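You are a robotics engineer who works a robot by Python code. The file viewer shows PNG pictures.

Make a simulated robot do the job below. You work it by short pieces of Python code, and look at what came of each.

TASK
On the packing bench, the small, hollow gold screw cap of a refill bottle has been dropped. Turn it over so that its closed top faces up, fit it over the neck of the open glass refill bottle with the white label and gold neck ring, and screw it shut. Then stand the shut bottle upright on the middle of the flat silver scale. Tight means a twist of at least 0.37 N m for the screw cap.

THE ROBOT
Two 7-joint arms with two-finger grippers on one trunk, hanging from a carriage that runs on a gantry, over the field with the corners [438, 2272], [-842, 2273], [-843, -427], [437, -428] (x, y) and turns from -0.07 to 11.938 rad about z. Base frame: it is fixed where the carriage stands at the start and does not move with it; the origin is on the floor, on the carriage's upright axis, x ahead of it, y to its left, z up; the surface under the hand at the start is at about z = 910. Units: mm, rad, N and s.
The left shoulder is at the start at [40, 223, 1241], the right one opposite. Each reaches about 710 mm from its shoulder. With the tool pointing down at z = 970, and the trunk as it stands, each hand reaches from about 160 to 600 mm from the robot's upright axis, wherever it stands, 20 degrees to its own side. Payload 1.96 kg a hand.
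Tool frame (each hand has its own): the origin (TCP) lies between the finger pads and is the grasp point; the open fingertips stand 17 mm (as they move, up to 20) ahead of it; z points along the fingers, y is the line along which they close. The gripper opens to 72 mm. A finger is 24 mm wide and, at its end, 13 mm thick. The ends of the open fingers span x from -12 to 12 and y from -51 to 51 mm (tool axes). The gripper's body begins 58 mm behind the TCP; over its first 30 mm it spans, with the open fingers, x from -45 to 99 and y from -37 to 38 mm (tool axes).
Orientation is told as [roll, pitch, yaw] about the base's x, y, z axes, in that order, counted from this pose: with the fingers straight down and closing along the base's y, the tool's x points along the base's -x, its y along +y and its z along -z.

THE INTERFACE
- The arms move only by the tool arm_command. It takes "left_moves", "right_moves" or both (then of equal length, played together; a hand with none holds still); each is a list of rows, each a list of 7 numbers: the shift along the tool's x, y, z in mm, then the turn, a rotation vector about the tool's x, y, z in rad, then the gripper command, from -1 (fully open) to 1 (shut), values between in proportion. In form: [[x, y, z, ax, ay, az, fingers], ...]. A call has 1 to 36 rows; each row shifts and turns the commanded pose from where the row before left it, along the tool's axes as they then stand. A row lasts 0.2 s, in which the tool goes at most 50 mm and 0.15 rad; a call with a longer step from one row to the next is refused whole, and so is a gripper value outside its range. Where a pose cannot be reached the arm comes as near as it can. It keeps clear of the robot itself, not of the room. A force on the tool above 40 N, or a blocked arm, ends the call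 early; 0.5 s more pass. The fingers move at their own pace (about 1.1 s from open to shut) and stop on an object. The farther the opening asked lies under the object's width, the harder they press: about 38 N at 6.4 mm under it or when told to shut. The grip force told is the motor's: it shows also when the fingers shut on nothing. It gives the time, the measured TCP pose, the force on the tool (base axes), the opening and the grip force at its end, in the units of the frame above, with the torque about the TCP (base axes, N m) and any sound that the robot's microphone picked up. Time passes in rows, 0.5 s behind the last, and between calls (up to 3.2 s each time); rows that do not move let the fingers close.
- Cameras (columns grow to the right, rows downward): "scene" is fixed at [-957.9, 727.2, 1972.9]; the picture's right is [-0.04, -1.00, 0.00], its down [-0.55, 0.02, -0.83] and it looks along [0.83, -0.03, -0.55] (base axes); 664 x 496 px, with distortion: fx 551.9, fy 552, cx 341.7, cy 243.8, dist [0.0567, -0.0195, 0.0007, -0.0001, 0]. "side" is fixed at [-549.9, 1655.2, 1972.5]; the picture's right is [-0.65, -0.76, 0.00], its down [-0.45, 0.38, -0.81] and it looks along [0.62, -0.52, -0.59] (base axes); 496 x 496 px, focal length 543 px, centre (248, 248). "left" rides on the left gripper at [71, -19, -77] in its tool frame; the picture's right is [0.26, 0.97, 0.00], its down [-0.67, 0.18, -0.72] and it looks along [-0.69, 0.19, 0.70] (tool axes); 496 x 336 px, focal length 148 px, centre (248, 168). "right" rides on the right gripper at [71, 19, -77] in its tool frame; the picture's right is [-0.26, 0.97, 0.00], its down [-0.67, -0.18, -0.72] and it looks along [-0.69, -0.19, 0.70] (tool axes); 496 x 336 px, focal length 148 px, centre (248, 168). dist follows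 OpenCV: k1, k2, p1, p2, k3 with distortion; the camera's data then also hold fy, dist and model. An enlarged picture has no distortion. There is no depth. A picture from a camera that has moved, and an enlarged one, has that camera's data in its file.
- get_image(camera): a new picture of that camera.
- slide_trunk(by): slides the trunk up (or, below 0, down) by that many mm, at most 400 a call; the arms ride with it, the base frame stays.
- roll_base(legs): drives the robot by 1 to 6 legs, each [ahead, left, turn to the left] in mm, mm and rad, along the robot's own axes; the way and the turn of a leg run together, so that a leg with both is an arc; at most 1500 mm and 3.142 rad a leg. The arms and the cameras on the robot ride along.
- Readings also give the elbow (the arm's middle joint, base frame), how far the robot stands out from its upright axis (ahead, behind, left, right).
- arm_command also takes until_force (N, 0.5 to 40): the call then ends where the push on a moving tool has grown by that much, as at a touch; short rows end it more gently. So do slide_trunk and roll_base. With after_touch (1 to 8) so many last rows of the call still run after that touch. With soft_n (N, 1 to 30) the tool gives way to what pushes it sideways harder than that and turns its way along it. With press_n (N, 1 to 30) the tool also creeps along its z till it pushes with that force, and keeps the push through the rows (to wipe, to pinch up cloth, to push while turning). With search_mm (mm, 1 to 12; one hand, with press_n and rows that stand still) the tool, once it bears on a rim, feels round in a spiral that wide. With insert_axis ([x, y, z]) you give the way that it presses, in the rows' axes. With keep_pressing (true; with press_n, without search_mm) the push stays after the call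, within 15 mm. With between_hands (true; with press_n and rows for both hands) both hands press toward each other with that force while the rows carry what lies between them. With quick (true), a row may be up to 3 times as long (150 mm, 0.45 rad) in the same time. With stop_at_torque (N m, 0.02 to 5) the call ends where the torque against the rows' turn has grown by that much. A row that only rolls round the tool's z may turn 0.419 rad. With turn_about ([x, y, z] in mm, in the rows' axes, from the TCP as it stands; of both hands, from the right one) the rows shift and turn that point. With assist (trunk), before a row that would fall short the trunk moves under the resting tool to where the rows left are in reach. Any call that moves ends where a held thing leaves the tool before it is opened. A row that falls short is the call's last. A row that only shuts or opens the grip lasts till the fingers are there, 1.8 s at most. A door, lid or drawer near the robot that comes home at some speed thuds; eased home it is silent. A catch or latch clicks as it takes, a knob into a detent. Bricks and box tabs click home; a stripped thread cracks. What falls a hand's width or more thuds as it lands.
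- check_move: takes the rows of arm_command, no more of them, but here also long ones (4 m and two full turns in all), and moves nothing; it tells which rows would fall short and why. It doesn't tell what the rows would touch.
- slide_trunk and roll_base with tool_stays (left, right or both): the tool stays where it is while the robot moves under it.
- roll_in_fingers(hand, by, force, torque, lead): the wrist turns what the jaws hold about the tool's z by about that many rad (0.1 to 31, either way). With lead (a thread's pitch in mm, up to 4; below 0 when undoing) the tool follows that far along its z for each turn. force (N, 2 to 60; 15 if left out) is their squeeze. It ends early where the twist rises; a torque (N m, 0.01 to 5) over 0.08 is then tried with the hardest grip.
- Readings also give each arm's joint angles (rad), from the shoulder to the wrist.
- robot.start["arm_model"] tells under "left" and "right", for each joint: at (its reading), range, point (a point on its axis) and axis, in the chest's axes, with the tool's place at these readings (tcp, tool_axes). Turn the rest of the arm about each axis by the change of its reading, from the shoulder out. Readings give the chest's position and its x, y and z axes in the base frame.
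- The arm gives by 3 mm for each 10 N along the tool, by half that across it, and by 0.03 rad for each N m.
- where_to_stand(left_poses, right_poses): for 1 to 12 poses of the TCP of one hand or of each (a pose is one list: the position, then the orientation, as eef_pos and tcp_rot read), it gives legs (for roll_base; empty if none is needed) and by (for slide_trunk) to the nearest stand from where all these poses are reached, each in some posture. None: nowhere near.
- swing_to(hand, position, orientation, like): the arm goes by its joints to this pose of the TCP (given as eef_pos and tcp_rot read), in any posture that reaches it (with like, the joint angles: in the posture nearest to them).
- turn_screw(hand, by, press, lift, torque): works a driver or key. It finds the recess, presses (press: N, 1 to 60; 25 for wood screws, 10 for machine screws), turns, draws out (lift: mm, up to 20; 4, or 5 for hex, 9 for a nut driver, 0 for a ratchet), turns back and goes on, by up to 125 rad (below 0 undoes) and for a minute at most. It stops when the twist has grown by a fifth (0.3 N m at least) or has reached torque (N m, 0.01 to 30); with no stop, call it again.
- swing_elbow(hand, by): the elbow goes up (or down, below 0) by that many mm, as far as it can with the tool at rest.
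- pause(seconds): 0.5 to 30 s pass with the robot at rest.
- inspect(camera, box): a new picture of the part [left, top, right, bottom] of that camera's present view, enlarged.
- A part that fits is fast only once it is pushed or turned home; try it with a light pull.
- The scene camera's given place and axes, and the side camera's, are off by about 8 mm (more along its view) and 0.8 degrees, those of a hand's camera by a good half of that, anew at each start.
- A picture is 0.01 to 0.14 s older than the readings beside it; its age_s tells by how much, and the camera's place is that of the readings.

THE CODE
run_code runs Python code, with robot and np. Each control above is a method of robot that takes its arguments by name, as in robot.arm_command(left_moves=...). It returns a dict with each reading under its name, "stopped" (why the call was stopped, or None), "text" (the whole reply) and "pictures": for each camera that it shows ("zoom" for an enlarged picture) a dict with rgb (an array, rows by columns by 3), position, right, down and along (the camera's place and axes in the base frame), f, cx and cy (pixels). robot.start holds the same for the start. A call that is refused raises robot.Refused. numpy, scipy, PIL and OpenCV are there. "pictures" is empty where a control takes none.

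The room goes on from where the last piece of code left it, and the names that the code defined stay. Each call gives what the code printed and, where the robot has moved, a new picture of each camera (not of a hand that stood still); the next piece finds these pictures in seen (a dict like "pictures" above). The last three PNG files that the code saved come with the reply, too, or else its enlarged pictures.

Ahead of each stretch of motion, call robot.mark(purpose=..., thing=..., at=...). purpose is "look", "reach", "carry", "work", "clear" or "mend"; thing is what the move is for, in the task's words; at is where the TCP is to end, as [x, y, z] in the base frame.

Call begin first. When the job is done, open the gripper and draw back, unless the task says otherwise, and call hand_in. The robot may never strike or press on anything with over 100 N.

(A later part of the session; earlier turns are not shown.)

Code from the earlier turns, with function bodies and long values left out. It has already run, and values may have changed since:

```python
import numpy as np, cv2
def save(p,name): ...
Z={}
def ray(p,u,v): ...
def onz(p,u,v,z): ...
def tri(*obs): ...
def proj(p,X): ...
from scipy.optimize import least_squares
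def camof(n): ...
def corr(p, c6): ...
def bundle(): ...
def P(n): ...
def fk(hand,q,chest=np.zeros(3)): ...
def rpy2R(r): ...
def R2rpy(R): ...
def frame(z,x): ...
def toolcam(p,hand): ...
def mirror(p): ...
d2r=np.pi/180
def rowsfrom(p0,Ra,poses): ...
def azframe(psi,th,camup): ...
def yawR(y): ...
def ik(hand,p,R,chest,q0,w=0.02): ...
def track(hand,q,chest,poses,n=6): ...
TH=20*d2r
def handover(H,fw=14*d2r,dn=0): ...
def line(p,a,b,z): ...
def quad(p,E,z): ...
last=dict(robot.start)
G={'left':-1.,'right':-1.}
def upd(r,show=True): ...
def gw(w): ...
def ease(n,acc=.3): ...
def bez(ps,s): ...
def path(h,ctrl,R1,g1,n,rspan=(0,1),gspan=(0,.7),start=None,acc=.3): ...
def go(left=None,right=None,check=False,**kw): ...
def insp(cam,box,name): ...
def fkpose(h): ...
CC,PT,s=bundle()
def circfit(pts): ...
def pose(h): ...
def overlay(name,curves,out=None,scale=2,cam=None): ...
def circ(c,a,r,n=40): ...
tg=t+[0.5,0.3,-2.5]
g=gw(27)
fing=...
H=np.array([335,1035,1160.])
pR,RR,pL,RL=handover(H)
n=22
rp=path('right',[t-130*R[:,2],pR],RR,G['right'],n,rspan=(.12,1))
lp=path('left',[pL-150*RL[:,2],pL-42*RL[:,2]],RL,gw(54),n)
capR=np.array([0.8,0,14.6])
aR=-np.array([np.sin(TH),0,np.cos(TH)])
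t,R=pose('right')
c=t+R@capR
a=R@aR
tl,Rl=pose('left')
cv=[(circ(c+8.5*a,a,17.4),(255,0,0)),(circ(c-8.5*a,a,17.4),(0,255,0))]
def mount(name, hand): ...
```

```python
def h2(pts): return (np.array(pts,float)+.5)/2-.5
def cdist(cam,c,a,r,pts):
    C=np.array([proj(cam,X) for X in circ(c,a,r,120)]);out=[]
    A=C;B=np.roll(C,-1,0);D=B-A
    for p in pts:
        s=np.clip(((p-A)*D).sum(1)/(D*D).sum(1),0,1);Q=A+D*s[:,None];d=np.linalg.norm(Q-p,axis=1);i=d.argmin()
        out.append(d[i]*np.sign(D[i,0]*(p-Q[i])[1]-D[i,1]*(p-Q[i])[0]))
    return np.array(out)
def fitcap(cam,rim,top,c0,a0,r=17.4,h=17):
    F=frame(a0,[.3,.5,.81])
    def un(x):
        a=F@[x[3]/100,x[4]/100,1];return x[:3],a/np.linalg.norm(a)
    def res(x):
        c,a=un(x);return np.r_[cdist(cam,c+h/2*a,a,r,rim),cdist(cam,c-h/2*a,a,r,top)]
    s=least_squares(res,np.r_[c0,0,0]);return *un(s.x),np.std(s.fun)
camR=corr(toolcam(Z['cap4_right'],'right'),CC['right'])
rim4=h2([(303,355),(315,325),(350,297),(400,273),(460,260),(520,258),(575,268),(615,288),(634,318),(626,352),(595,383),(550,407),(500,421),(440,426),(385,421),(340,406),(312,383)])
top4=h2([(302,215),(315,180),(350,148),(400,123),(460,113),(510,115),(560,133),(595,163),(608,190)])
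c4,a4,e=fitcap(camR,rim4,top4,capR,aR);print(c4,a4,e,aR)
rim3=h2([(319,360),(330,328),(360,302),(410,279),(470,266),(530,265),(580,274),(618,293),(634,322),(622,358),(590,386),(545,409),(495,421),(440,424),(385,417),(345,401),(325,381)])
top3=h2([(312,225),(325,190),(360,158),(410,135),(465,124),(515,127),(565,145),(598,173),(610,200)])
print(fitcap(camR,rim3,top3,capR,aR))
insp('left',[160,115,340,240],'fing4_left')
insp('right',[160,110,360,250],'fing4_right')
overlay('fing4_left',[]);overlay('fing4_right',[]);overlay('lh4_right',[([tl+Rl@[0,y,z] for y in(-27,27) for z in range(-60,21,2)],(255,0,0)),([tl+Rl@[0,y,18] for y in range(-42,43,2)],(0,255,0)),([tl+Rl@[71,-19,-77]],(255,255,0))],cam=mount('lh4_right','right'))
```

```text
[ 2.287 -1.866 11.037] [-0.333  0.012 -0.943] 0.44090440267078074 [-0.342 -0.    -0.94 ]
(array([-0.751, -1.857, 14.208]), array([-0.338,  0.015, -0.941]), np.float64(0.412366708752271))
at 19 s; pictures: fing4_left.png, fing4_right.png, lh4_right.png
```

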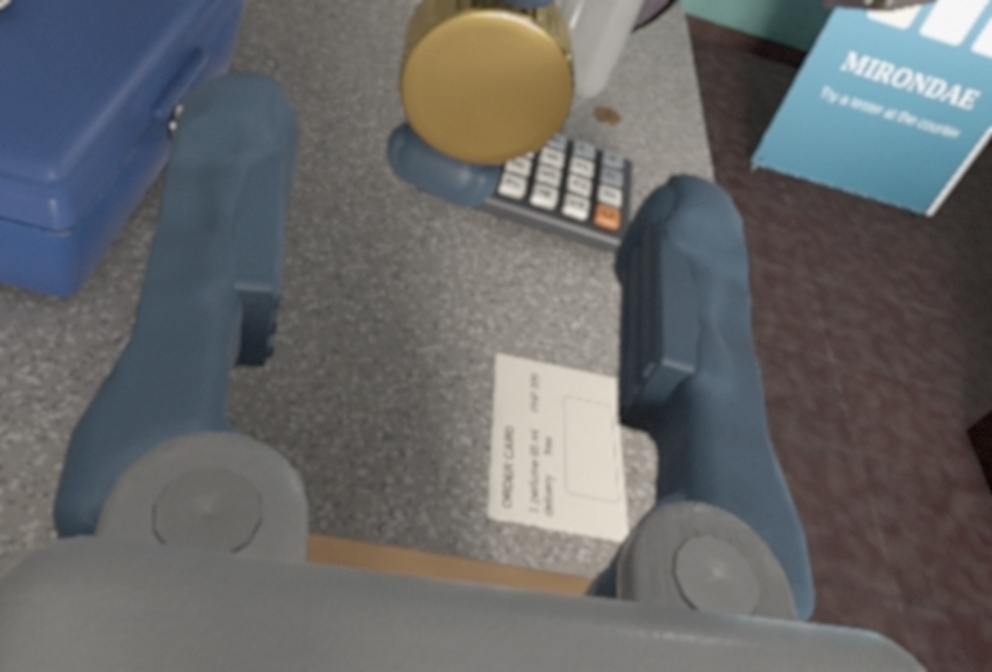

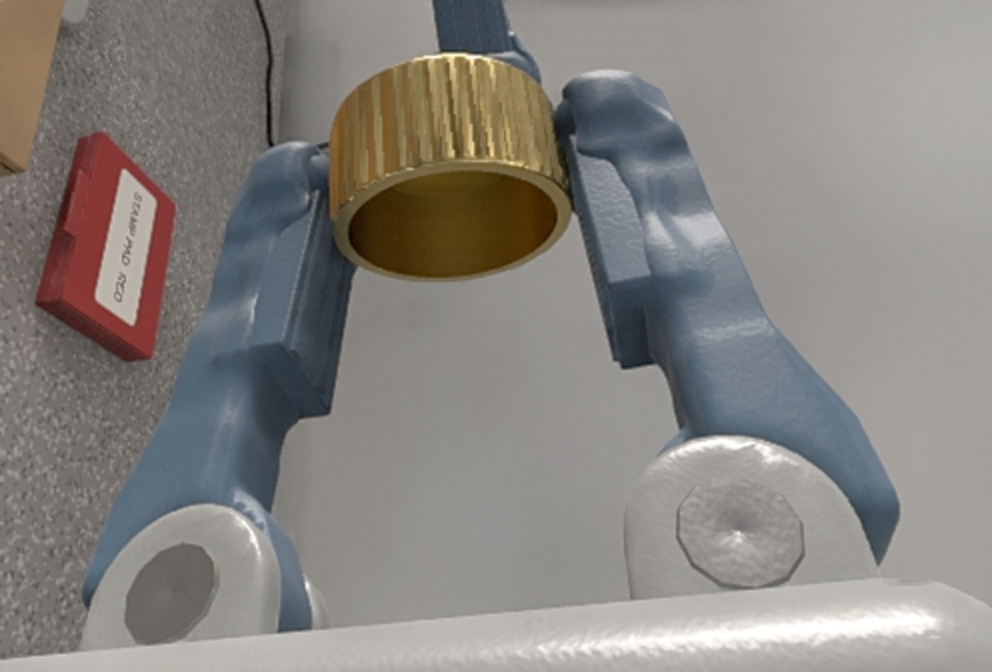

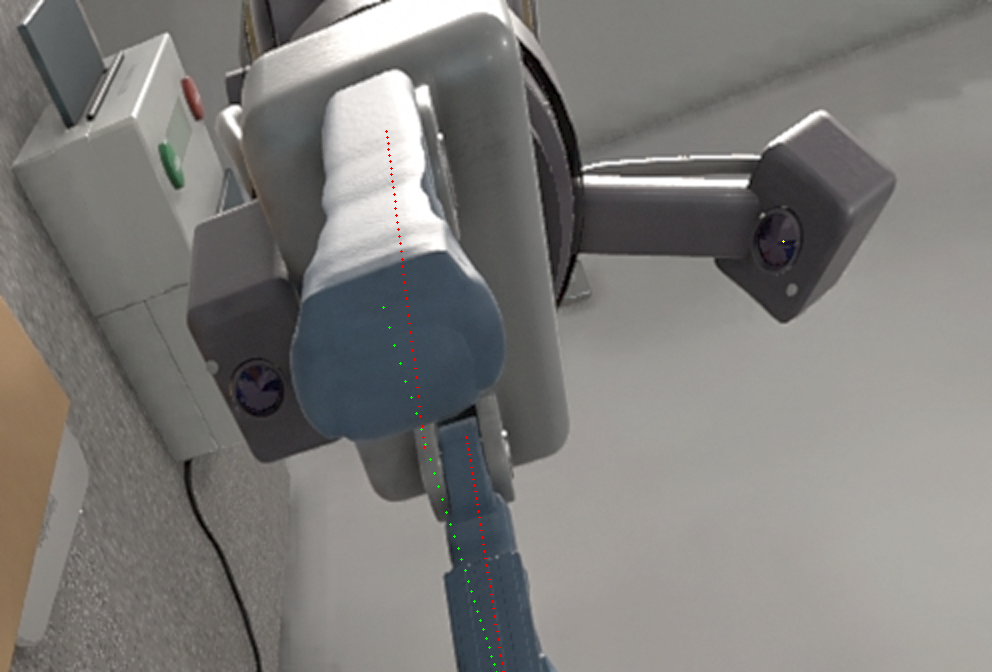

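```python
tl,Rl=pose('left');t,R=pose('right')
a=R@np.array([-.335,0,-.942]);RL2=frame(a,R[:,1])
tg=tl+Rl@[-4.3,2.4,47.5]
robot.mark(purpose='reach',thing='gold screw cap',at=[float(v) for v in tg])
r=go(left=path('left',[tg-25*a,tg],RL2,G['left'],9,acc=.15),until_force=5)
insp('right',[170,60,340,200],'cap5_right');insp('left',[170,100,320,215],'cap5_left');insp('side',[175,225,245,295],'cap5_side')
tl,Rl=pose('left');t,R=pose('right');c=t+R@c4;print('cap in left',Rl.T@(c-tl),Rl.T@R@a4)
overlay('cap5_right',[([tl+Rl@[0,y,z] for y in(-27,27) for z in range(-60,21,2)],(255,0,0)),([tl+Rl@[0,y,18] for y in range(-42,43,2)],(0,255,0)),(circ(c+8.5*R@a4,R@a4,17.4),(255,255,0))],cam=mount('cap5_right','right'))
overlay('cap5_left',[(circ(tl+Rl@[0,0,3.5],Rl[:,2],17.4),(255,0,0))],cam=mount('cap5_left','left'))
```

```text
left_moves 9 max step 6.2 0.002
clock: 21.2
left_eef_pos: [331.3, 1043.2, 1155.2]
left_tcp_rot: [0.542, 1.564, 2.213]
left_wrist_force: [-1.0, 0.0, -0.3]
left_torque: [0.0, 0.04, 0.03]
left_grip_width: 53.9
left_finger_force: 0.0
left_joint angles: [1.808, 0.738, 0.848, 1.974, -0.562, -0.326, 1.525]
left_elbow: [194.3, 1423.9, 1272.5]
right_eef_pos: [332.0, 1019.1, 1158.4]
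right_tcp_rot: [1.575, 0.006, -0.246]
right_wrist_force: [0.2, -0.5, -0.6]
right_torque: [-0.01, 0.0, 0.03]
right_grip_width: 33.6
right_finger_force: 35.0
right_joint angles: [1.602, 0.958, 1.14, 2.133, -0.326, -0.173, -0.194]
right_elbow: [169.9, 617.7, 1234.5]
left joints allow a turn about the tool's z of: [4.712, -1.571]
trunk travel left (down, up): [-724.0, 116.0]
robot x, y, heading: [-41.1, 1038.6, 0.013]
stands out: [421.0, 94.0, 455.0, 489.0]
chest position: [-45.7, 1037.4, 1241.9]
chest axes: [[0.9999, 0.0133, 0.0], [-0.0133, 0.9999, 0.0], [0.0, 0.0, 1.0]]
cap in left [ 0.946  0.488 12.414] [0.013 0.007 1.   ]
at 21 s; pictures: scene, left, side, cap5_side.png, cap5_right.png, cap5_left.png
```

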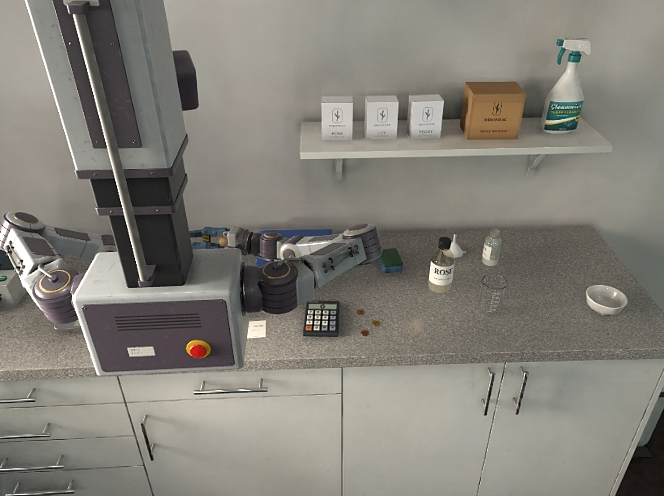

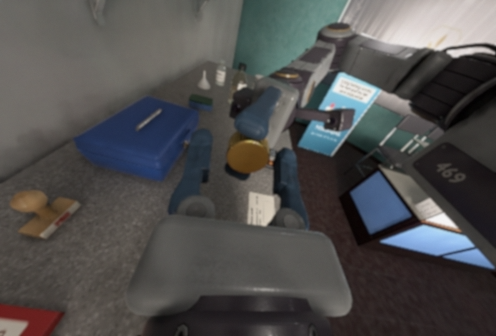

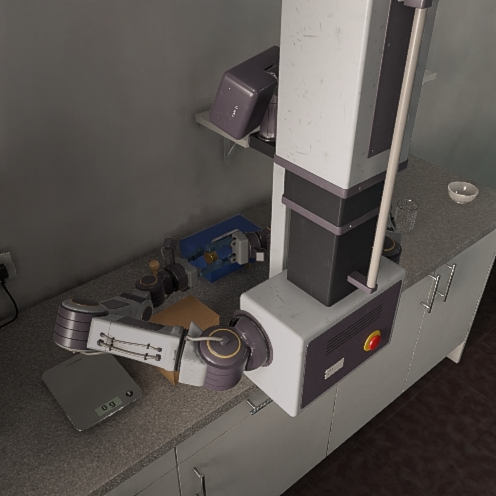

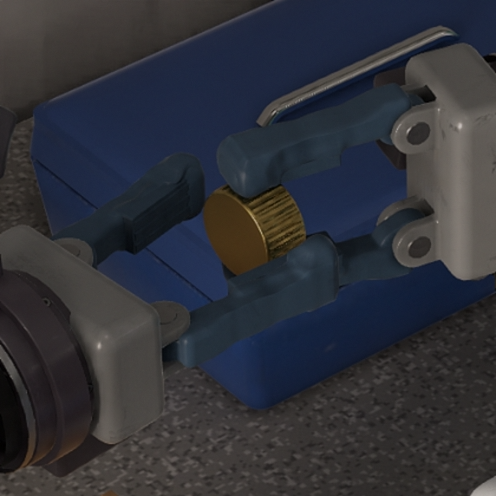

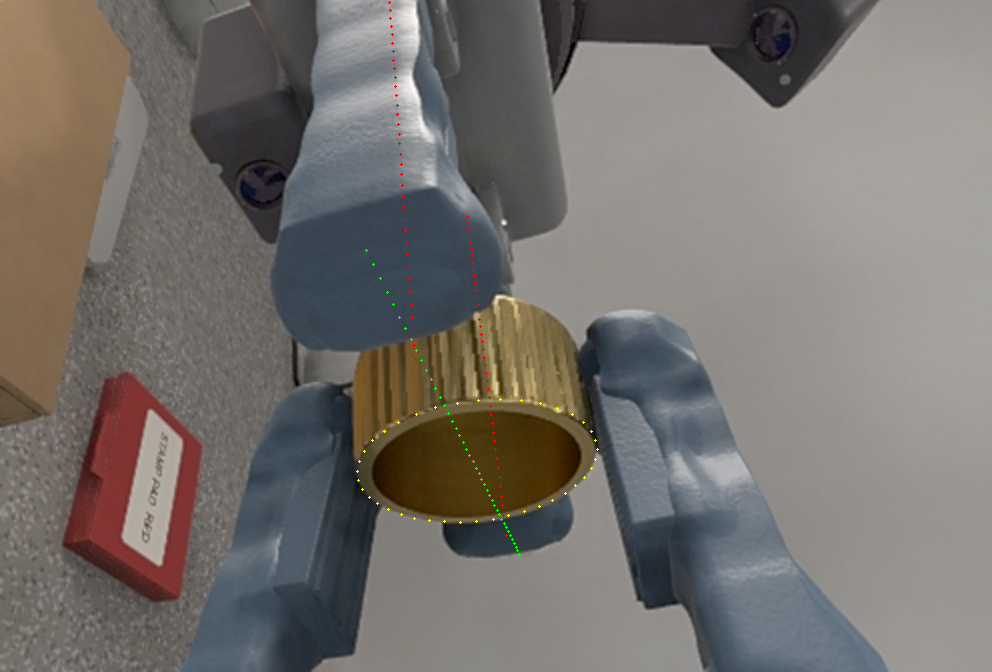

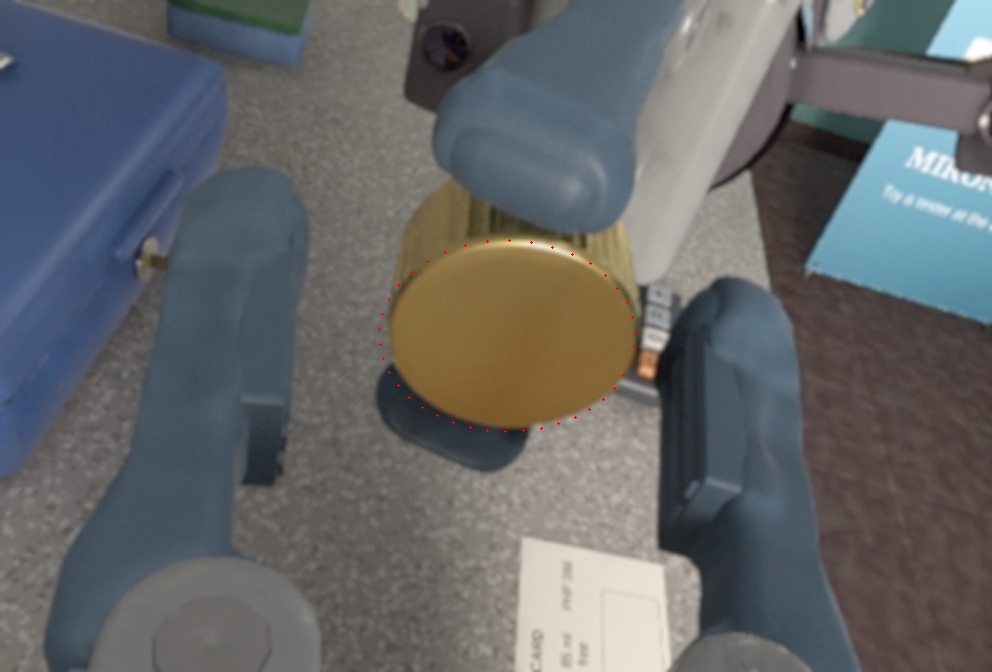

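```python
tl,Rl=pose('left');tg=tl+Rl@[.8,.4,.3]
robot.mark(purpose='reach',thing='gold screw cap',at=[float(v) for v in tg])
r=go(left=[(tg,Rl,gw(44))]+[(tg,Rl,gw(27))]*3)
insp('right',[170,60,340,200],'cap6_right');insp('left',[170,100,320,215],'cap6_left');insp('side',[175,225,245,295],'cap6_side')
```

```text
left_moves 4 max step 0.9 0.0
clock: 23.0
left_eef_pos: [330.4, 1041.9, 1156.7]
left_tcp_rot: [0.621, 1.563, 2.288]
left_wrist_force: [-3.0, -1.0, 0.5]
left_mean force: [-3.51, -1.34, 0.46]
left_torque: [0.03, 0.0, 0.03]
left_grip_width: 34.5
left_finger_force: 37.2
left_joint angles: [1.81, 0.738, 0.846, 1.976, -0.56, -0.33, 1.525]
left_elbow: [197.4, 1420.8, 1271.0]
right_eef_pos: [332.3, 1020.0, 1157.3]
right_tcp_rot: [1.575, 0.005, -0.248]
right_wrist_force: [2.7, 2.1, -0.3]
right_mean force: [3.25, 1.86, 0.35]
right_torque: [0.0, 0.01, -0.09]
right_grip_width: 33.6
right_finger_force: 35.4
right_joint angles: [1.6, 0.955, 1.141, 2.133, -0.328, -0.168, -0.192]
right_elbow: [171.7, 617.9, 1236.4]
left joints allow a turn about the tool's z of: [4.712, -1.571]
trunk travel left (down, up): [-724.0, 116.0]
robot x, y, heading: [-41.1, 1038.6, 0.013]
stands out: [409.0, 94.0, 455.0, 488.0]
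chest position: [-45.7, 1037.4, 1241.9]
chest axes: [[0.9999, 0.0133, 0.0], [-0.0133, 0.9999, 0.0], [0.0, 0.0, 1.0]]
at 23 s; pictures: scene, left, side, cap6_right.png, cap6_left.png, cap6_side.png
```

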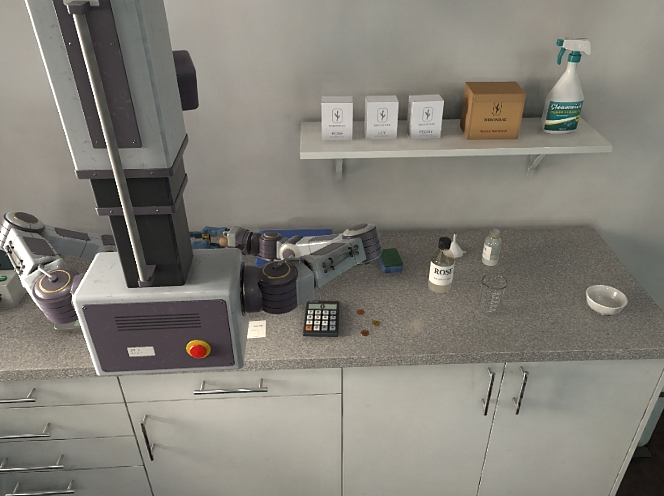

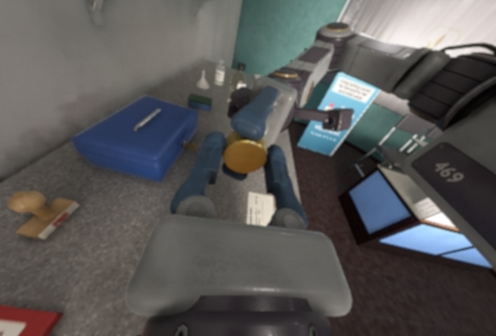

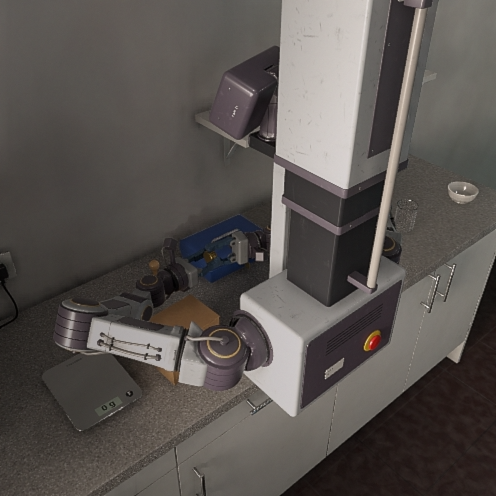

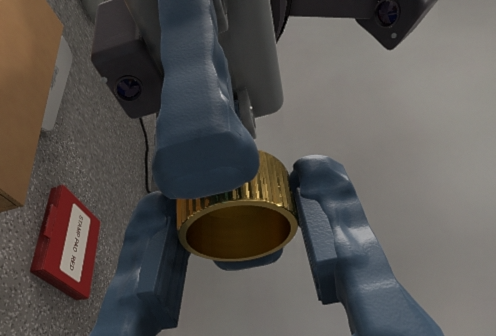

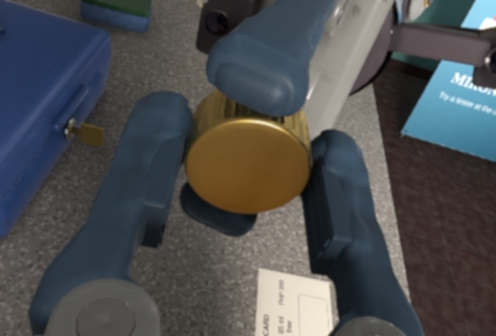

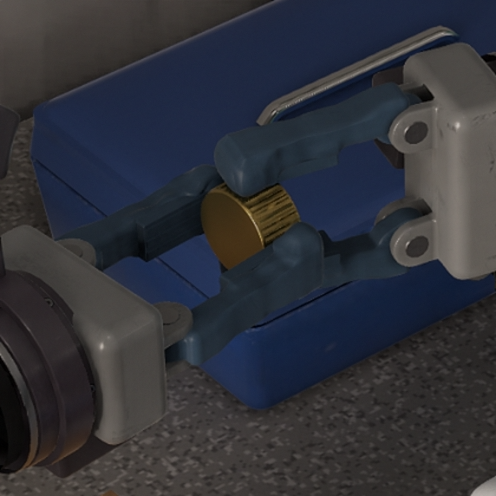

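```python
t,R=pose('right');tg=t-65*R[:,2]+[0,0,8]
robot.mark(purpose='clear',thing='gold screw cap',at=[float(v) for v in tg])
G['right']=-1.
r=go(right=[(t,R,gw(50))]+path('right',[t-35*R[:,2],tg],R,-1.,5))
insp('right',[200,40,310,130],'cap7_right');insp('left',[170,100,320,215],'cap7_left');insp('side',[175,225,245,295],'cap7_side')
overlay('cap7_right',[]);overlay('cap7_left',[])
```

```text
right_moves 6 max step 17.5 0.0
clock: 25.2
left_eef_pos: [331.9, 1042.6, 1156.0]
left_tcp_rot: [0.583, 1.564, 2.25]
left_wrist_force: [-0.6, -0.6, 0.1]
left_torque: [-0.01, -0.01, 0.01]
left_grip_width: 34.5
left_finger_force: 36.7
left_joint angles: [1.81, 0.74, 0.846, 1.972, -0.562, -0.332, 1.527]
left_elbow: [195.2, 1423.0, 1273.3]
right_eef_pos: [315.2, 956.8, 1166.5]
right_tcp_rot: [1.576, 0.008, -0.241]
right_wrist_force: [-0.2, 0.0, -0.3]
right_torque: [0.0, -0.01, 0.02]
right_grip_width: 72.0
right_finger_force: 0.0
right_joint angles: [1.684, 1.222, 1.086, 2.215, -0.262, -0.358, -0.197]
right_elbow: [112.9, 580.7, 1240.1]
right joints allow a turn about the tool's z of: [3.142, -2.793]
trunk travel left (down, up): [-724.0, 116.0]
robot x, y, heading: [-41.1, 1038.6, 0.013]
stands out: [410.0, 94.0, 456.0, 527.0]
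chest position: [-45.6, 1037.4, 1241.9]
chest axes: [[0.9999, 0.0133, 0.0], [-0.0133, 0.9999, 0.0], [0.0, 0.0, 1.0]]
at 25 s; pictures: scene, right, side, cap7_side.png, cap7_right.png, cap7_left.png
```

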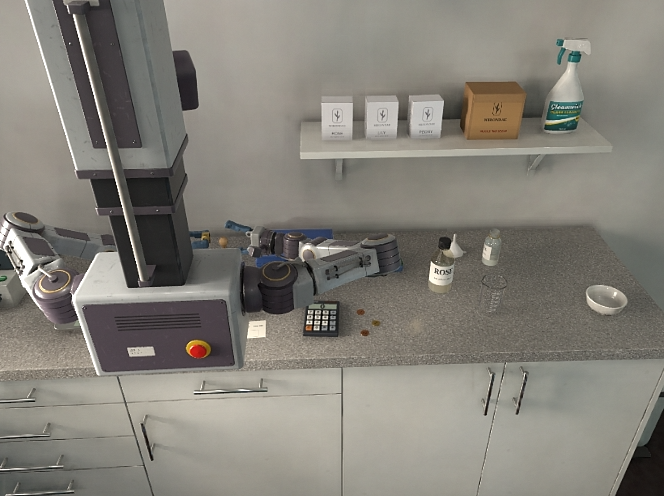

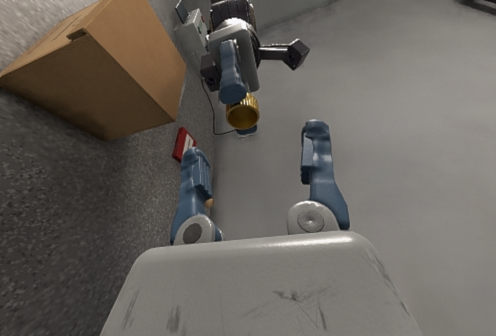

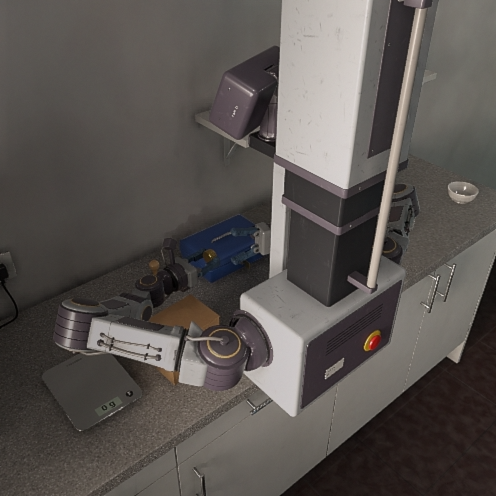

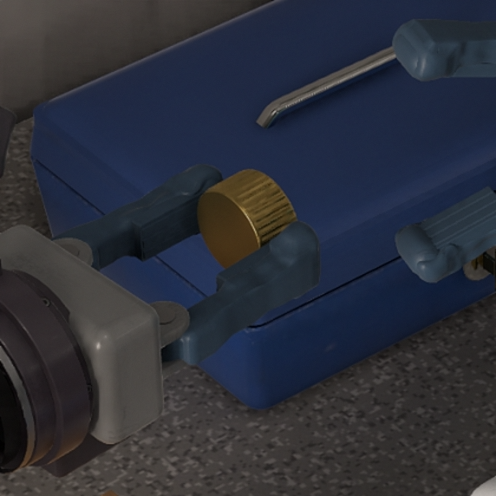

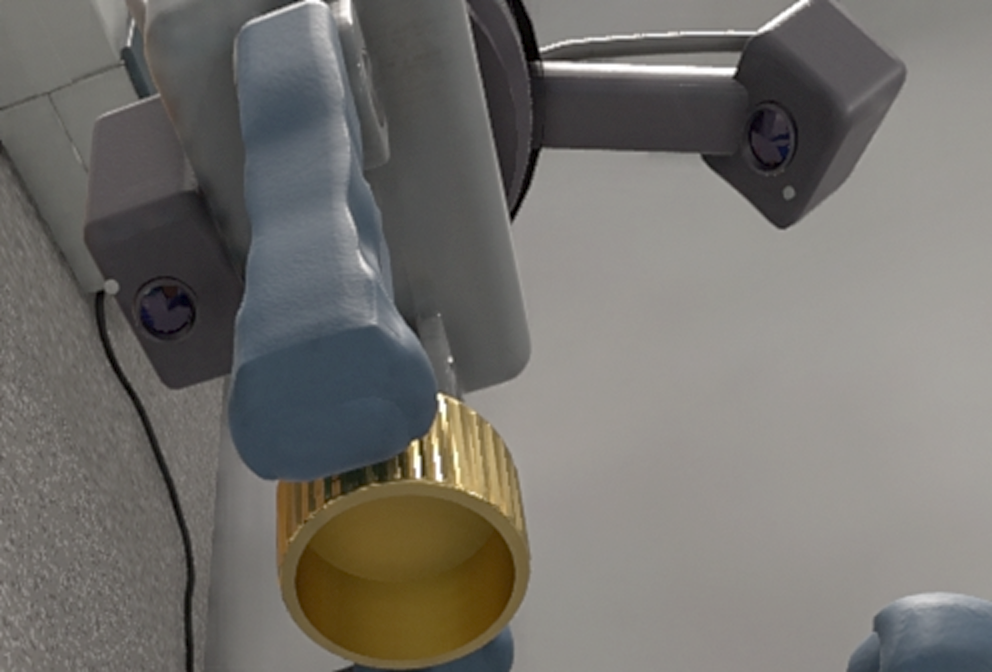

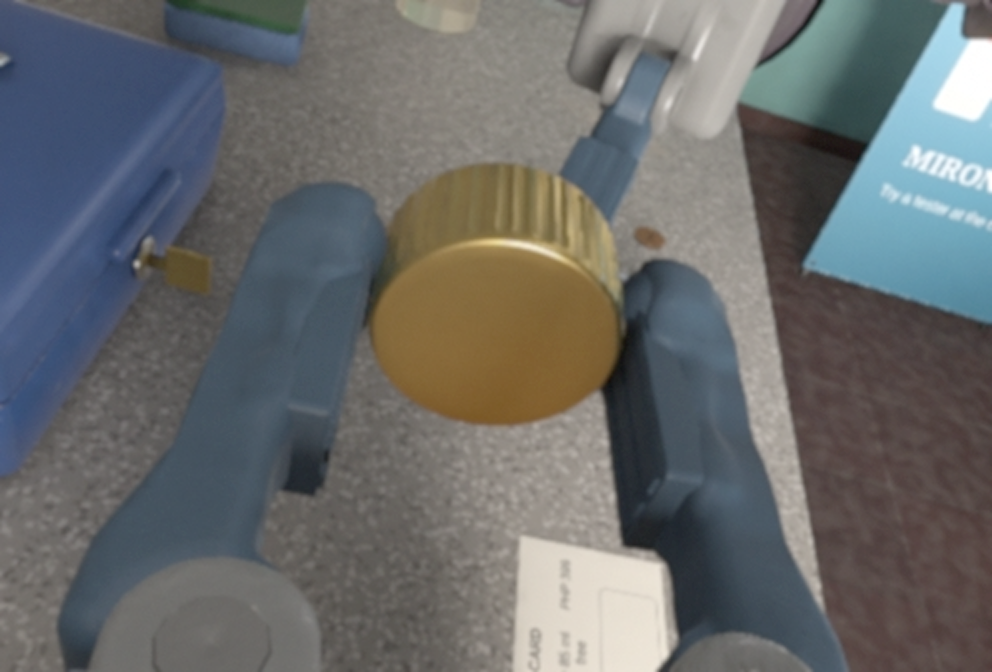

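```python
tl,Rl=pose('left')
rim7=h2([(279,580),(290,540),(320,508),(360,488),(405,481),(455,487),(497,507),(522,537),(530,575),(520,610),(490,642),(450,661),(400,668),(350,660),(312,640),(287,610)])
top7=h2([(445,396),(480,418),(505,447),(519,480)])
cam=mount('cap7_right','right')
c,a,e=fitcap(cam,rim7,top7,tl+Rl@[0,0,12],Rl[:,2]);print('right cam: cap in left',Rl.T@(c-tl),Rl.T@a,e)
inner=h2([(295,582),(305,545),(335,514),(370,499),(410,494),(455,501),(490,520),(510,548),(514,578),(502,612),(470,640),(410,656),(360,649),(320,628)])
for rr in(15,15.3,15.6):print(rr,cdist(cam,c+8.5*a,a,rr,inner).mean())
topL=h2([(372,325),(382,290),(410,262),(450,244),(495,238),(545,245),(590,268),(615,300),(622,335),(610,372),(580,402),(540,419),(495,424),(445,415),(405,393),(380,362)])
rimL=h2([(390,220),(415,190),(450,170),(495,163),(540,168),(580,189),(608,220)])
for nm,cc in(('cor',CC['left']),('raw',np.zeros(6))):
    print(nm,fitcap(corr(toolcam(Z['cap7_left'],'left'),cc),rimL,topL,np.array([0,0,12.]),np.array([0,0,1.])))
bot=np.array([537,159.,910])
for base,psi in [((60,50),58),((70,70),58)]:
    B=np.array([*base,0.]);chest=B+[0,0,1242];D=chest-np.array(last['chest position'])
    Rh=azframe(psi*d2r,82*d2r,True);ph=bot+[0,0,53]-3*Rh[:,2]
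    sR=(pose('right')[0]+D,pose('right')[1]);sL=(tl+D,Rl)
    rp=path('right',[ph-130*Rh[:,2]+[0,0,30],ph-65*Rh[:,2]],Rh,-1,8,start=sR,rspan=(0,.9))+[(ph,Rh,-1)]
    lp=path('left',[sL[0]+[40,60,-70],bot+[-10,0,165]],yawR(2.9),1,8,start=sL)+[(bot+[0,0,130],yawR(2.9),1)]
    track('right',np.array(last['right_joint angles']),chest,rp,2);track('left',np.array(last['left_joint angles']),chest,lp,2)
    for (p,R,_),(p2,R2,_) in zip(lp,rp): print('L wrist',(p-173*R[:,2]).round(),'cam',(p+R@[80,-20,-85]).round(),'R wrist',(p2-173*R2[:,2]).round(),'cam',(p2+R2@[80,20,-85]).round())
```

```text
right cam: cap in left [ 0.811 -2.089 10.597] [-0.01   0.021  1.   ] 0.4891747641527599
15 0.6745963729417515
15.3 -0.27711901906496733
15.6 -1.2293797175683672
cor (array([-0.382, -1.227, 13.366]), array([0.027, 0.   , 1.   ]), np.float64(0.43439430214677915))
raw (array([-6.678, -0.337, 20.828]), array([ 0.027, -0.001,  1.   ]), np.float64(0.4343869841875464))
right [ 425.  -23. 1152.] [ 1.64  1.14  1.05  2.18 -0.33 -0.32 -0.14] err 0.0 elbow [ 231. -400. 1238.]
right [ 436.   -5. 1118.] [ 1.52  1.02  1.03  2.11 -0.45 -0.24 -0.01] err 0.0 elbow [ 255. -383. 1221.]
right [ 450.   19. 1076.] [ 1.37  0.87  1.05  1.99 -0.54 -0.14  0.21] err 0.0 elbow [ 280. -357. 1192.]
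right [ 464.   42. 1040.] [ 1.25  0.74  1.09  1.88 -0.58 -0.06  0.46] err 0.0 elbow [ 294. -331. 1164.]
right [ 477.   63. 1011.] [ 1.16  0.64  1.15  1.76 -0.56  0.02  0.73] err 0.0 elbow [ 302. -307. 1142.]
right [490.  83. 989.] [ 1.11  0.54  1.19  1.67 -0.51  0.09  1.02] err 0.0 elbow [ 308. -285. 1128.]
right [498.  97. 976.] [ 1.1   0.47  1.2   1.59 -0.48  0.1   1.16] err 0.0 elbow [ 313. -269. 1123.]
right [501. 102. 972.] [ 1.1   0.44  1.18  1.55 -0.5   0.1   1.18] err 0.0 elbow [ 316. -261. 1122.]
right [535. 156. 963.] [ 1.07  0.2   1.24  1.21 -0.44  0.04  1.26] err 0.0 elbow [ 325. -198. 1110.]
left [ 441.   61. 1150.] [ 1.85  0.79  0.84  2.02 -0.47 -0.28  1.56] err 0.0 elbow [ 296.  443. 1278.]
left [ 451.   75. 1134.] [ 1.94  0.83  0.83  2.07 -0.27 -0.17  1.68] err 0.0 elbow [ 286.  450. 1294.]
left [ 465.   94. 1116.] [ 2.04  0.82  0.88  2.09  0.05 -0.08  1.92] err 0.0 elbow [ 281.  448. 1314.]
left [ 480.  112. 1101.] [ 2.08  0.74  0.98  2.02  0.39 -0.09  2.18] err 0.0 elbow [ 289.  431. 1331.]
left [ 495.  128. 1089.] [ 2.11  0.58  1.03  1.87  0.69 -0.2   2.39] err 0.0 elbow [ 306.  396. 1347.]
left [ 511.  144. 1080.] [ 2.15  0.35  0.95  1.63  0.85 -0.42  2.53] err 0.0 elbow [ 321.  340. 1366.]
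left [ 522.  155. 1076.] [ 2.17  0.13  0.79  1.4   0.89 -0.66  2.59] err 0.0 elbow [ 327.  288. 1372.]
left [ 527.  159. 1075.] [ 2.16  0.03  0.69  1.3   0.88 -0.78  2.61] err 0.0 elbow [ 328.  263. 1370.]
left [ 537.  159. 1040.] [ 2.06  0.01  0.66  1.23  0.83 -0.74  2.61] err 0.0 elbow [ 340.  257. 1346.]
L wrist [ 417.  232. 1162.] cam [ 454.  143. 1235.] R wrist [ 381. -191. 1150.] cam [ 328.  -86. 1179.]
L wrist [ 411.  238. 1176.] cam [ 467.  145. 1229.] R wrist [ 383. -170. 1115.] cam [ 343.  -65. 1159.]
L wrist [ 412.  236. 1198.] cam [ 489.  146. 1220.] R wrist [ 386. -142. 1074.] cam [ 367.  -40. 1136.]
L wrist [ 424.  224. 1220.] cam [ 516.  146. 1208.] R wrist [ 389. -114. 1042.] cam [ 396.  -19. 1116.]
L wrist [ 449.  205. 1237.] cam [ 546.  148. 1194.] R wrist [ 394.  -88. 1021.] cam [ 428.   -1. 1097.]
L wrist [ 483.  182. 1247.] cam [ 578.  152. 1178.] R wrist [ 400.  -64. 1008.] cam [ 460.   13. 1079.]
L wrist [ 514.  165. 1249.] cam [ 600.  157. 1165.] R wrist [ 407.  -49. 1001.] cam [ 476.   24. 1067.]
L wrist [ 527.  159. 1248.] cam [ 609.  159. 1160.] R wrist [411. -43. 997.] cam [ 480.   29. 1064.]
L wrist [ 537.  159. 1213.] cam [ 619.  159. 1125.] R wrist [445.  11. 987.] cam [ 514.   84. 1054.]
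right [ 434.   -5. 1152.] [ 1.64  1.15  1.05  2.18 -0.33 -0.33 -0.14] err 0.0 elbow [ 239. -381. 1238.]
right [ 443.    8. 1118.] [ 1.53  1.05  1.02  2.12 -0.44 -0.26 -0.02] err 0.0 elbow [ 260. -367. 1221.]
right [ 455.   28. 1076.] [ 1.38  0.92  1.03  2.02 -0.55 -0.17  0.2 ] err 0.0 elbow [ 281. -345. 1194.]
right [ 467.   47. 1040.] [ 1.26  0.8   1.07  1.92 -0.59 -0.08  0.44] err 0.0 elbow [ 295. -323. 1168.]
right [ 479.   65. 1011.] [ 1.17  0.7   1.12  1.82 -0.58 -0.    0.71] err 0.0 elbow [ 303. -302. 1147.]
right [490.  84. 989.] [ 1.12  0.61  1.17  1.73 -0.53  0.07  1.  ] err 0.0 elbow [ 310. -282. 1133.]
right [498.  97. 976.] [ 1.1   0.55  1.17  1.66 -0.51  0.09  1.13] err 0.0 elbow [ 316. -267. 1127.]
right [501. 102. 972.] [ 1.11  0.52  1.16  1.62 -0.52  0.09  1.15] err 0.0 elbow [ 319. -260. 1125.]
right [535. 156. 963.] [ 1.08  0.28  1.21  1.32 -0.47  0.06  1.24] err 0.0 elbow [ 333. -199. 1113.]
left [ 451.   81. 1150.] [ 1.85  0.79  0.84  2.02 -0.47 -0.28  1.56] err 0.0 elbow [ 306.  463. 1278.]
left [ 461.   95. 1134.] [ 1.94  0.82  0.83  2.07 -0.27 -0.17  1.68] err 0.0 elbow [ 296.  470. 1294.]
left [ 474.  112. 1116.] [ 2.04  0.81  0.89  2.09  0.05 -0.07  1.93] err 0.0 elbow [ 292.  467. 1314.]
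left [ 487.  127. 1101.] [ 2.08  0.73  0.99  2.03  0.39 -0.07  2.19] err 0.0 elbow [ 301.  448. 1331.]
left [ 501.  139. 1089.] [ 2.1   0.56  1.05  1.88  0.69 -0.18  2.42] err 0.0 elbow [ 318.  411. 1349.]
left [ 514.  150. 1080.] [ 2.15  0.32  0.97  1.65  0.85 -0.41  2.57] err 0.0 elbow [ 332.  353. 1367.]
left [ 523.  157. 1076.] [ 2.17  0.11  0.83  1.43  0.9  -0.64  2.64] err 0.0 elbow [ 337.  300. 1373.]
left [ 527.  159. 1075.] [ 2.17  0.01  0.74  1.33  0.89 -0.76  2.66] err 0.0 elbow [ 337.  276. 1372.]
left [ 537.  159. 1040.] [ 2.07 -0.02  0.7   1.26  0.85 -0.72  2.66] err 0.0 elbow [ 349.  270. 1348.]
L wrist [ 427.  252. 1162.] cam [ 464.  163. 1235.] R wrist [ 390. -172. 1150.] cam [ 337.  -68. 1179.]
L wrist [ 421.  258. 1176.] cam [ 476.  164. 1229.] R wrist [ 390. -156. 1115.] cam [ 350.  -52. 1159.]
L wrist [ 421.  254. 1198.] cam [ 498.  164. 1220.] R wrist [ 390. -133. 1074.] cam [ 372.  -31. 1136.]
L wrist [ 432.  239. 1220.] cam [ 523.  161. 1208.] R wrist [ 392. -109. 1042.] cam [ 398.  -14. 1116.]
L wrist [ 454.  216. 1237.] cam [ 551.  159. 1194.] R wrist [ 395.  -86. 1021.] cam [ 429.    1. 1097.]
L wrist [ 487.  188. 1247.] cam [ 581.  158. 1178.] R wrist [ 401.  -63. 1008.] cam [ 460.   14. 1079.]
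L wrist [ 515.  167. 1249.] cam [ 601.  158. 1165.] R wrist [ 407.  -49. 1001.] cam [ 476.   24. 1067.]
L wrist [ 527.  159. 1248.] cam [ 609.  159. 1160.] R wrist [411. -43. 997.] cam [ 480.   29. 1064.]
L wrist [ 537.  159. 1213.] cam [ 619.  159. 1125.] R wrist [445.  11. 987.] cam [ 514.   84. 1054.]
at 25 s; pictures: none, as the robot has not moved
```

```python
insp('scene',[465,215,645,330],'bowl_scene');insp('side',[430,160,496,226],'bowl_side');insp('scene',[470,100,630,200],'brk_scene')
Rh=azframe(76*d2r,82*d2r,True);ph=bot+[0,0,53]-3*Rh[:,2]
bot2=np.array([440,170.,910]);ph2=ph+bot2-bot
for base in [(45,90),(55,110)]:
    B=np.array([*base,0.]);chest=B+[0,0,1242];D=chest-np.array(last['chest position'])
    sR=(pose('right')[0]+D,pose('right')[1]);sL=(tl+D,Rl)
    rp=path('right',[ph-120*Rh[:,2]+[0,0,40],ph-65*Rh[:,2]],Rh,-1,6,start=sR,rspan=(0,.9))+[(ph,Rh,-1),(ph2,Rh,-1)]
    lp=path('left',[bot2+[0,0,190],bot2+[0,0,160]],yawR(3.0),1,7,start=sL)+[(bot2+[0,0,125],yawR(3.0),1)]
    q=track('right',np.array(last['right_joint angles']),chest,rp,2);print(fk('right',q,chest)[2].round()[3:]);q=track('left',np.array(last['left_joint angles']),chest,lp,2);print(fk('left',q,chest)[2].round()[3:])
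    print(robot.check_move(right_moves=rowsfrom(*sR,rp),left_moves=rowsfrom(*sL,lp))['text'])
```

```text
right [ 422.   14. 1144.] [ 1.63  1.12  1.06  2.11 -0.33 -0.36 -0.08] err 0.0 elbow [ 222. -356. 1237.]
right [ 456.   28. 1093.] [ 1.49  0.94  1.07  1.89 -0.4  -0.38  0.24] err 0.0 elbow [ 256. -329. 1214.]
right [ 486.   46. 1045.] [ 1.35  0.78  1.13  1.66 -0.41 -0.42  0.62] err 0.0 elbow [ 281. -298. 1186.]
right [ 507.   66. 1006.] [ 1.24  0.63  1.2   1.44 -0.37 -0.48  0.99] err 0.0 elbow [ 295. -266. 1160.]
right [518.  85. 981.] [ 1.17  0.52  1.24  1.27 -0.33 -0.53  1.28] err 0.0 elbow [ 302. -239. 1141.]
right [521.  94. 972.] [ 1.16  0.47  1.22  1.21 -0.36 -0.53  1.3 ] err 0.0 elbow [ 306. -227. 1137.]
right [536. 156. 963.] [ 1.12  0.22  1.25  0.95 -0.35 -0.54  1.33] err 0.0 elbow [ 315. -165. 1120.]
right [439. 167. 963.] [ 1.13  0.41  1.14  1.5  -0.41 -0.19  1.17] err 0.0 elbow [ 306. -213. 1125.]
[[ 306. -213. 1125.]
 [ 370.  -61. 1002.]
 [ 398.    1.  988.]
 [ 411.   54.  980.]]
left [ 425.  104. 1149.] [ 1.87  0.8   0.83  2.04 -0.45 -0.26  1.57] err 0.0 elbow [ 277.  486. 1281.]
left [ 429.  124. 1133.] [ 2.    0.87  0.83  2.15 -0.18 -0.1   1.75] err 0.0 elbow [ 260.  499. 1301.]
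left [ 434.  144. 1115.] [2.1  0.85 0.93 2.19 0.23 0.01 2.09] err 0.0 elbow [ 256.  494. 1322.]
left [ 437.  158. 1098.] [ 2.13  0.71  1.06  2.13  0.62 -0.03  2.46] err 0.0 elbow [ 273.  465. 1343.]
left [ 439.  167. 1084.] [ 2.17  0.47  1.06  1.97  0.86 -0.22  2.74] err 0.0 elbow [ 293.  410. 1369.]
left [ 440.  170. 1074.] [ 2.22  0.24  0.95  1.77  0.92 -0.47  2.9 ] err 0.0 elbow [ 301.  352. 1385.]
left [ 440.  170. 1070.] [ 2.23  0.13  0.88  1.69  0.91 -0.59  2.95] err 0.0 elbow [ 302.  325. 1389.]
left [ 440.  170. 1035.] [ 2.15  0.12  0.85  1.69  0.87 -0.51  2.97] err 0.0 elbow [ 313.  322. 1370.]
[[ 313.  322. 1370.]
 [ 406.  169. 1269.]
 [ 440.  170. 1208.]
 [ 440.  170. 1153.]]
every row is in reach
right [ 430.   31. 1144.] [ 1.63  1.13  1.06  2.12 -0.32 -0.37 -0.08] err 0.0 elbow [ 229. -338. 1237.]
right [ 461.   39. 1093.] [ 1.49  0.98  1.06  1.92 -0.39 -0.4   0.23] err 0.0 elbow [ 259. -316. 1216.]
right [ 488.   51. 1045.] [ 1.36  0.83  1.11  1.69 -0.41 -0.44  0.6 ] err 0.0 elbow [ 282. -289. 1189.]
right [ 508.   68. 1006.] [ 1.25  0.7   1.17  1.49 -0.38 -0.49  0.98] err 0.0 elbow [ 296. -261. 1164.]
right [518.  86. 981.] [ 1.18  0.59  1.22  1.34 -0.35 -0.53  1.26] err 0.0 elbow [ 305. -237. 1146.]
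right [521.  94. 972.] [ 1.17  0.55  1.19  1.28 -0.38 -0.54  1.29] err 0.0 elbow [ 309. -226. 1141.]
right [536. 156. 963.] [ 1.13  0.31  1.22  1.07 -0.37 -0.51  1.32] err 0.0 elbow [ 323. -169. 1125.]
right [439. 167. 963.] [ 1.14  0.48  1.11  1.58 -0.44 -0.19  1.15] err 0.0 elbow [ 311. -211. 1130.]
[[ 311. -211. 1130.]
 [ 370.  -61. 1002.]
 [ 398.    1.  988.]
 [ 411.   54.  980.]]
left [ 433.  122. 1149.] [ 1.86  0.8   0.83  2.05 -0.45 -0.25  1.57] err 0.0 elbow [ 289.  505. 1281.]
left [ 435.  136. 1133.] [ 1.99  0.85  0.84  2.16 -0.18 -0.07  1.76] err 0.0 elbow [ 274.  515. 1302.]
left [ 437.  151. 1115.] [2.09 0.81 0.94 2.21 0.23 0.06 2.12] err 0.0 elbow [ 273.  506. 1325.]
left [ 439.  161. 1098.] [2.13 0.66 1.08 2.15 0.63 0.01 2.52] err 0.0 elbow [ 290.  473. 1347.]
left [ 440.  168. 1084.] [ 2.17  0.42  1.09  1.98  0.86 -0.2   2.81] err 0.0 elbow [ 307.  416. 1371.]
left [ 440.  170. 1074.] [ 2.21  0.19  0.99  1.78  0.92 -0.46  2.96] err 0.0 elbow [ 313.  359. 1386.]
left [ 440.  170. 1070.] [ 2.22  0.09  0.94  1.69  0.94 -0.58  3.  ] err 0.0 elbow [ 313.  335. 1387.]
left [ 440.  170. 1035.] [ 2.12  0.09  0.93  1.68  0.93 -0.48  3.  ] err 0.0 elbow [ 327.  333. 1365.]
[[ 327.  333. 1365.]
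 [ 408.  170. 1269.]
 [ 440.  170. 1208.]
 [ 440.  170. 1153.]]
every row is in reach
at 25 s; pictures: scene, side, bowl_scene.png, bowl_side.png, brk_scene.png
```

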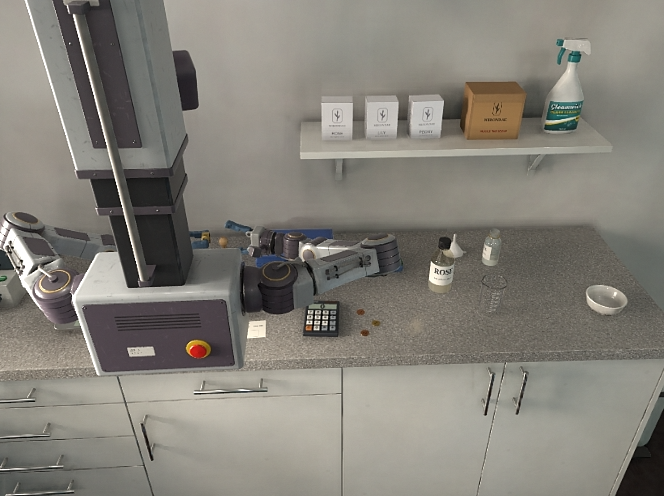

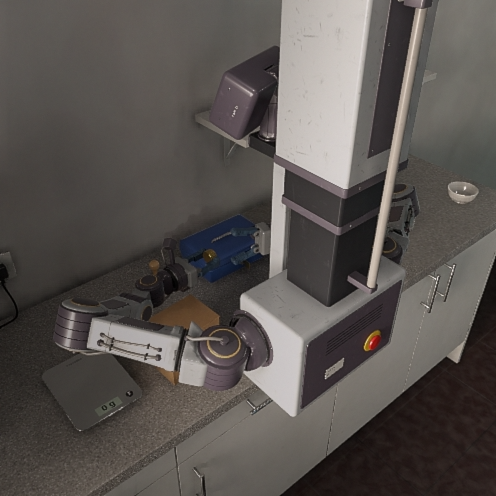

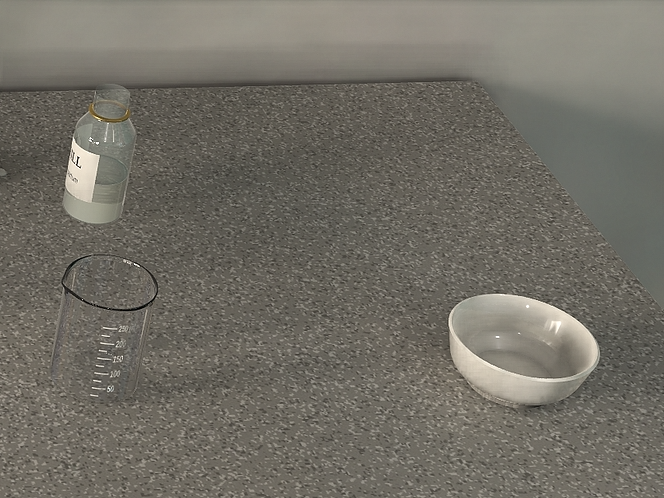

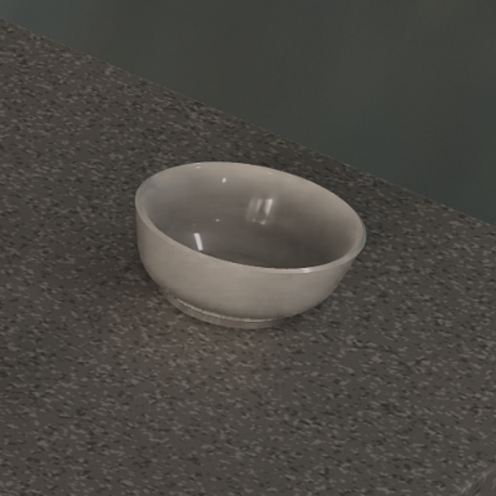

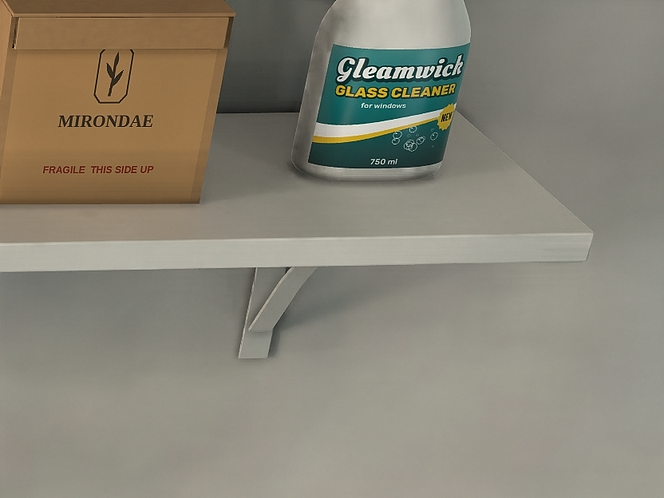

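```python
X,e=tri((P('bowl_scene'),524,337),(P('bowl_side'),251,217));print(X,e)
print(circfit([onz(P('bowl_scene'),u,v,X[2]) for u,v in[(448,320),(490,294),(560,310),(600,353),(550,380),(480,362)]]))
print(circfit([onz(P('bowl_scene'),u,v,1005) for u,v in[(63,278),(100,254),(150,273),(157,295),(120,310),(85,303)]]))
def onx(p,u,v,x):
    o,d=ray(p,u,v); return o+d*(x-o[0])/d[0]
print('bracket',onx(P('brk_scene'),252,357,740),'shelf under',onx(P('brk_scene'),200,268,506),onx(P('brk_scene'),200,240,506))
p=P('bot_scene2')
print('body dia',[np.linalg.norm(np.cross(np.array([537,159,960.])-ray(p,u,v)[0],ray(p,u,v)[1])) for u,v in[(248,280),(397,300)]], proj(p,[537,159,960]),proj(p,[537,159,995]))
```

```text
[ 287.99  -108.611  953.66 ] [0.2, 0.2]
(array([ 289.363, -108.144]), np.float64(109.42161670173631), np.float64(0.8085693620585608))
(array([306.323, 222.017]), np.float64(71.67846760497913), np.float64(0.4738175317909084))
bracket [ 740.      -4.389 1123.511] shelf under [ 506.     145.766 1309.445] [ 506.     149.457 1330.162]
body dia [np.float64(27.597709826284735), np.float64(28.09636670177215)] [324.902 265.394] [339.548 184.446]
at 25 s; pictures: none, as the robot has not moved
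```

```python
def drive(x,y):
    x0,y0,h=last['robot x, y, heading'];dx,dy=x-x0,y-y0
    return upd(robot.roll_base(legs=[[float(dx*np.cos(h)+dy*np.sin(h)),float(-dx*np.sin(h)+dy*np.cos(h)),0]]))
bot2=np.array([447,178.,910])
robot.mark(purpose='carry',thing='gold screw cap',at=[447.,178.,1080.])
r=drive(50,92)
```

```text
clock: 30.2
left_eef_pos: [434.3, 118.0, 1157.4]
left_tcp_rot: [0.565, 1.565, 2.257]
left_wrist_force: [-0.5, -0.2, 0.3]
left_torque: [0.0, -0.02, -0.01]
left_grip_width: 34.5
left_finger_force: 36.5
left_joint angles: [1.81, 0.738, 0.848, 1.972, -0.562, -0.33, 1.527]
left_elbow: [286.1, 493.9, 1272.8]
right_eef_pos: [418.9, 30.0, 1166.7]
right_tcp_rot: [1.575, 0.007, -0.219]
right_wrist_force: [-0.6, -0.1, -0.1]
right_torque: [0.0, 0.02, -0.02]
right_grip_width: 72.0
right_finger_force: 0.0
right_joint angles: [1.682, 1.222, 1.086, 2.215, -0.262, -0.358, -0.199]
right_elbow: [224.2, -353.2, 1240.1]
trunk travel left (down, up): [-724.0, 116.0]
robot x, y, heading: [57.1, 101.5, 0.033]
stands out: [410.0, 94.0, 455.0, 527.0]
chest position: [56.8, 104.2, 1240.6]
chest axes: [[0.9994, 0.0355, 0.0], [-0.0355, 0.9994, 0.0002], [0.0, -0.0002, 1.0]]
at 30 s; pictures: scene, right, left, side
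```

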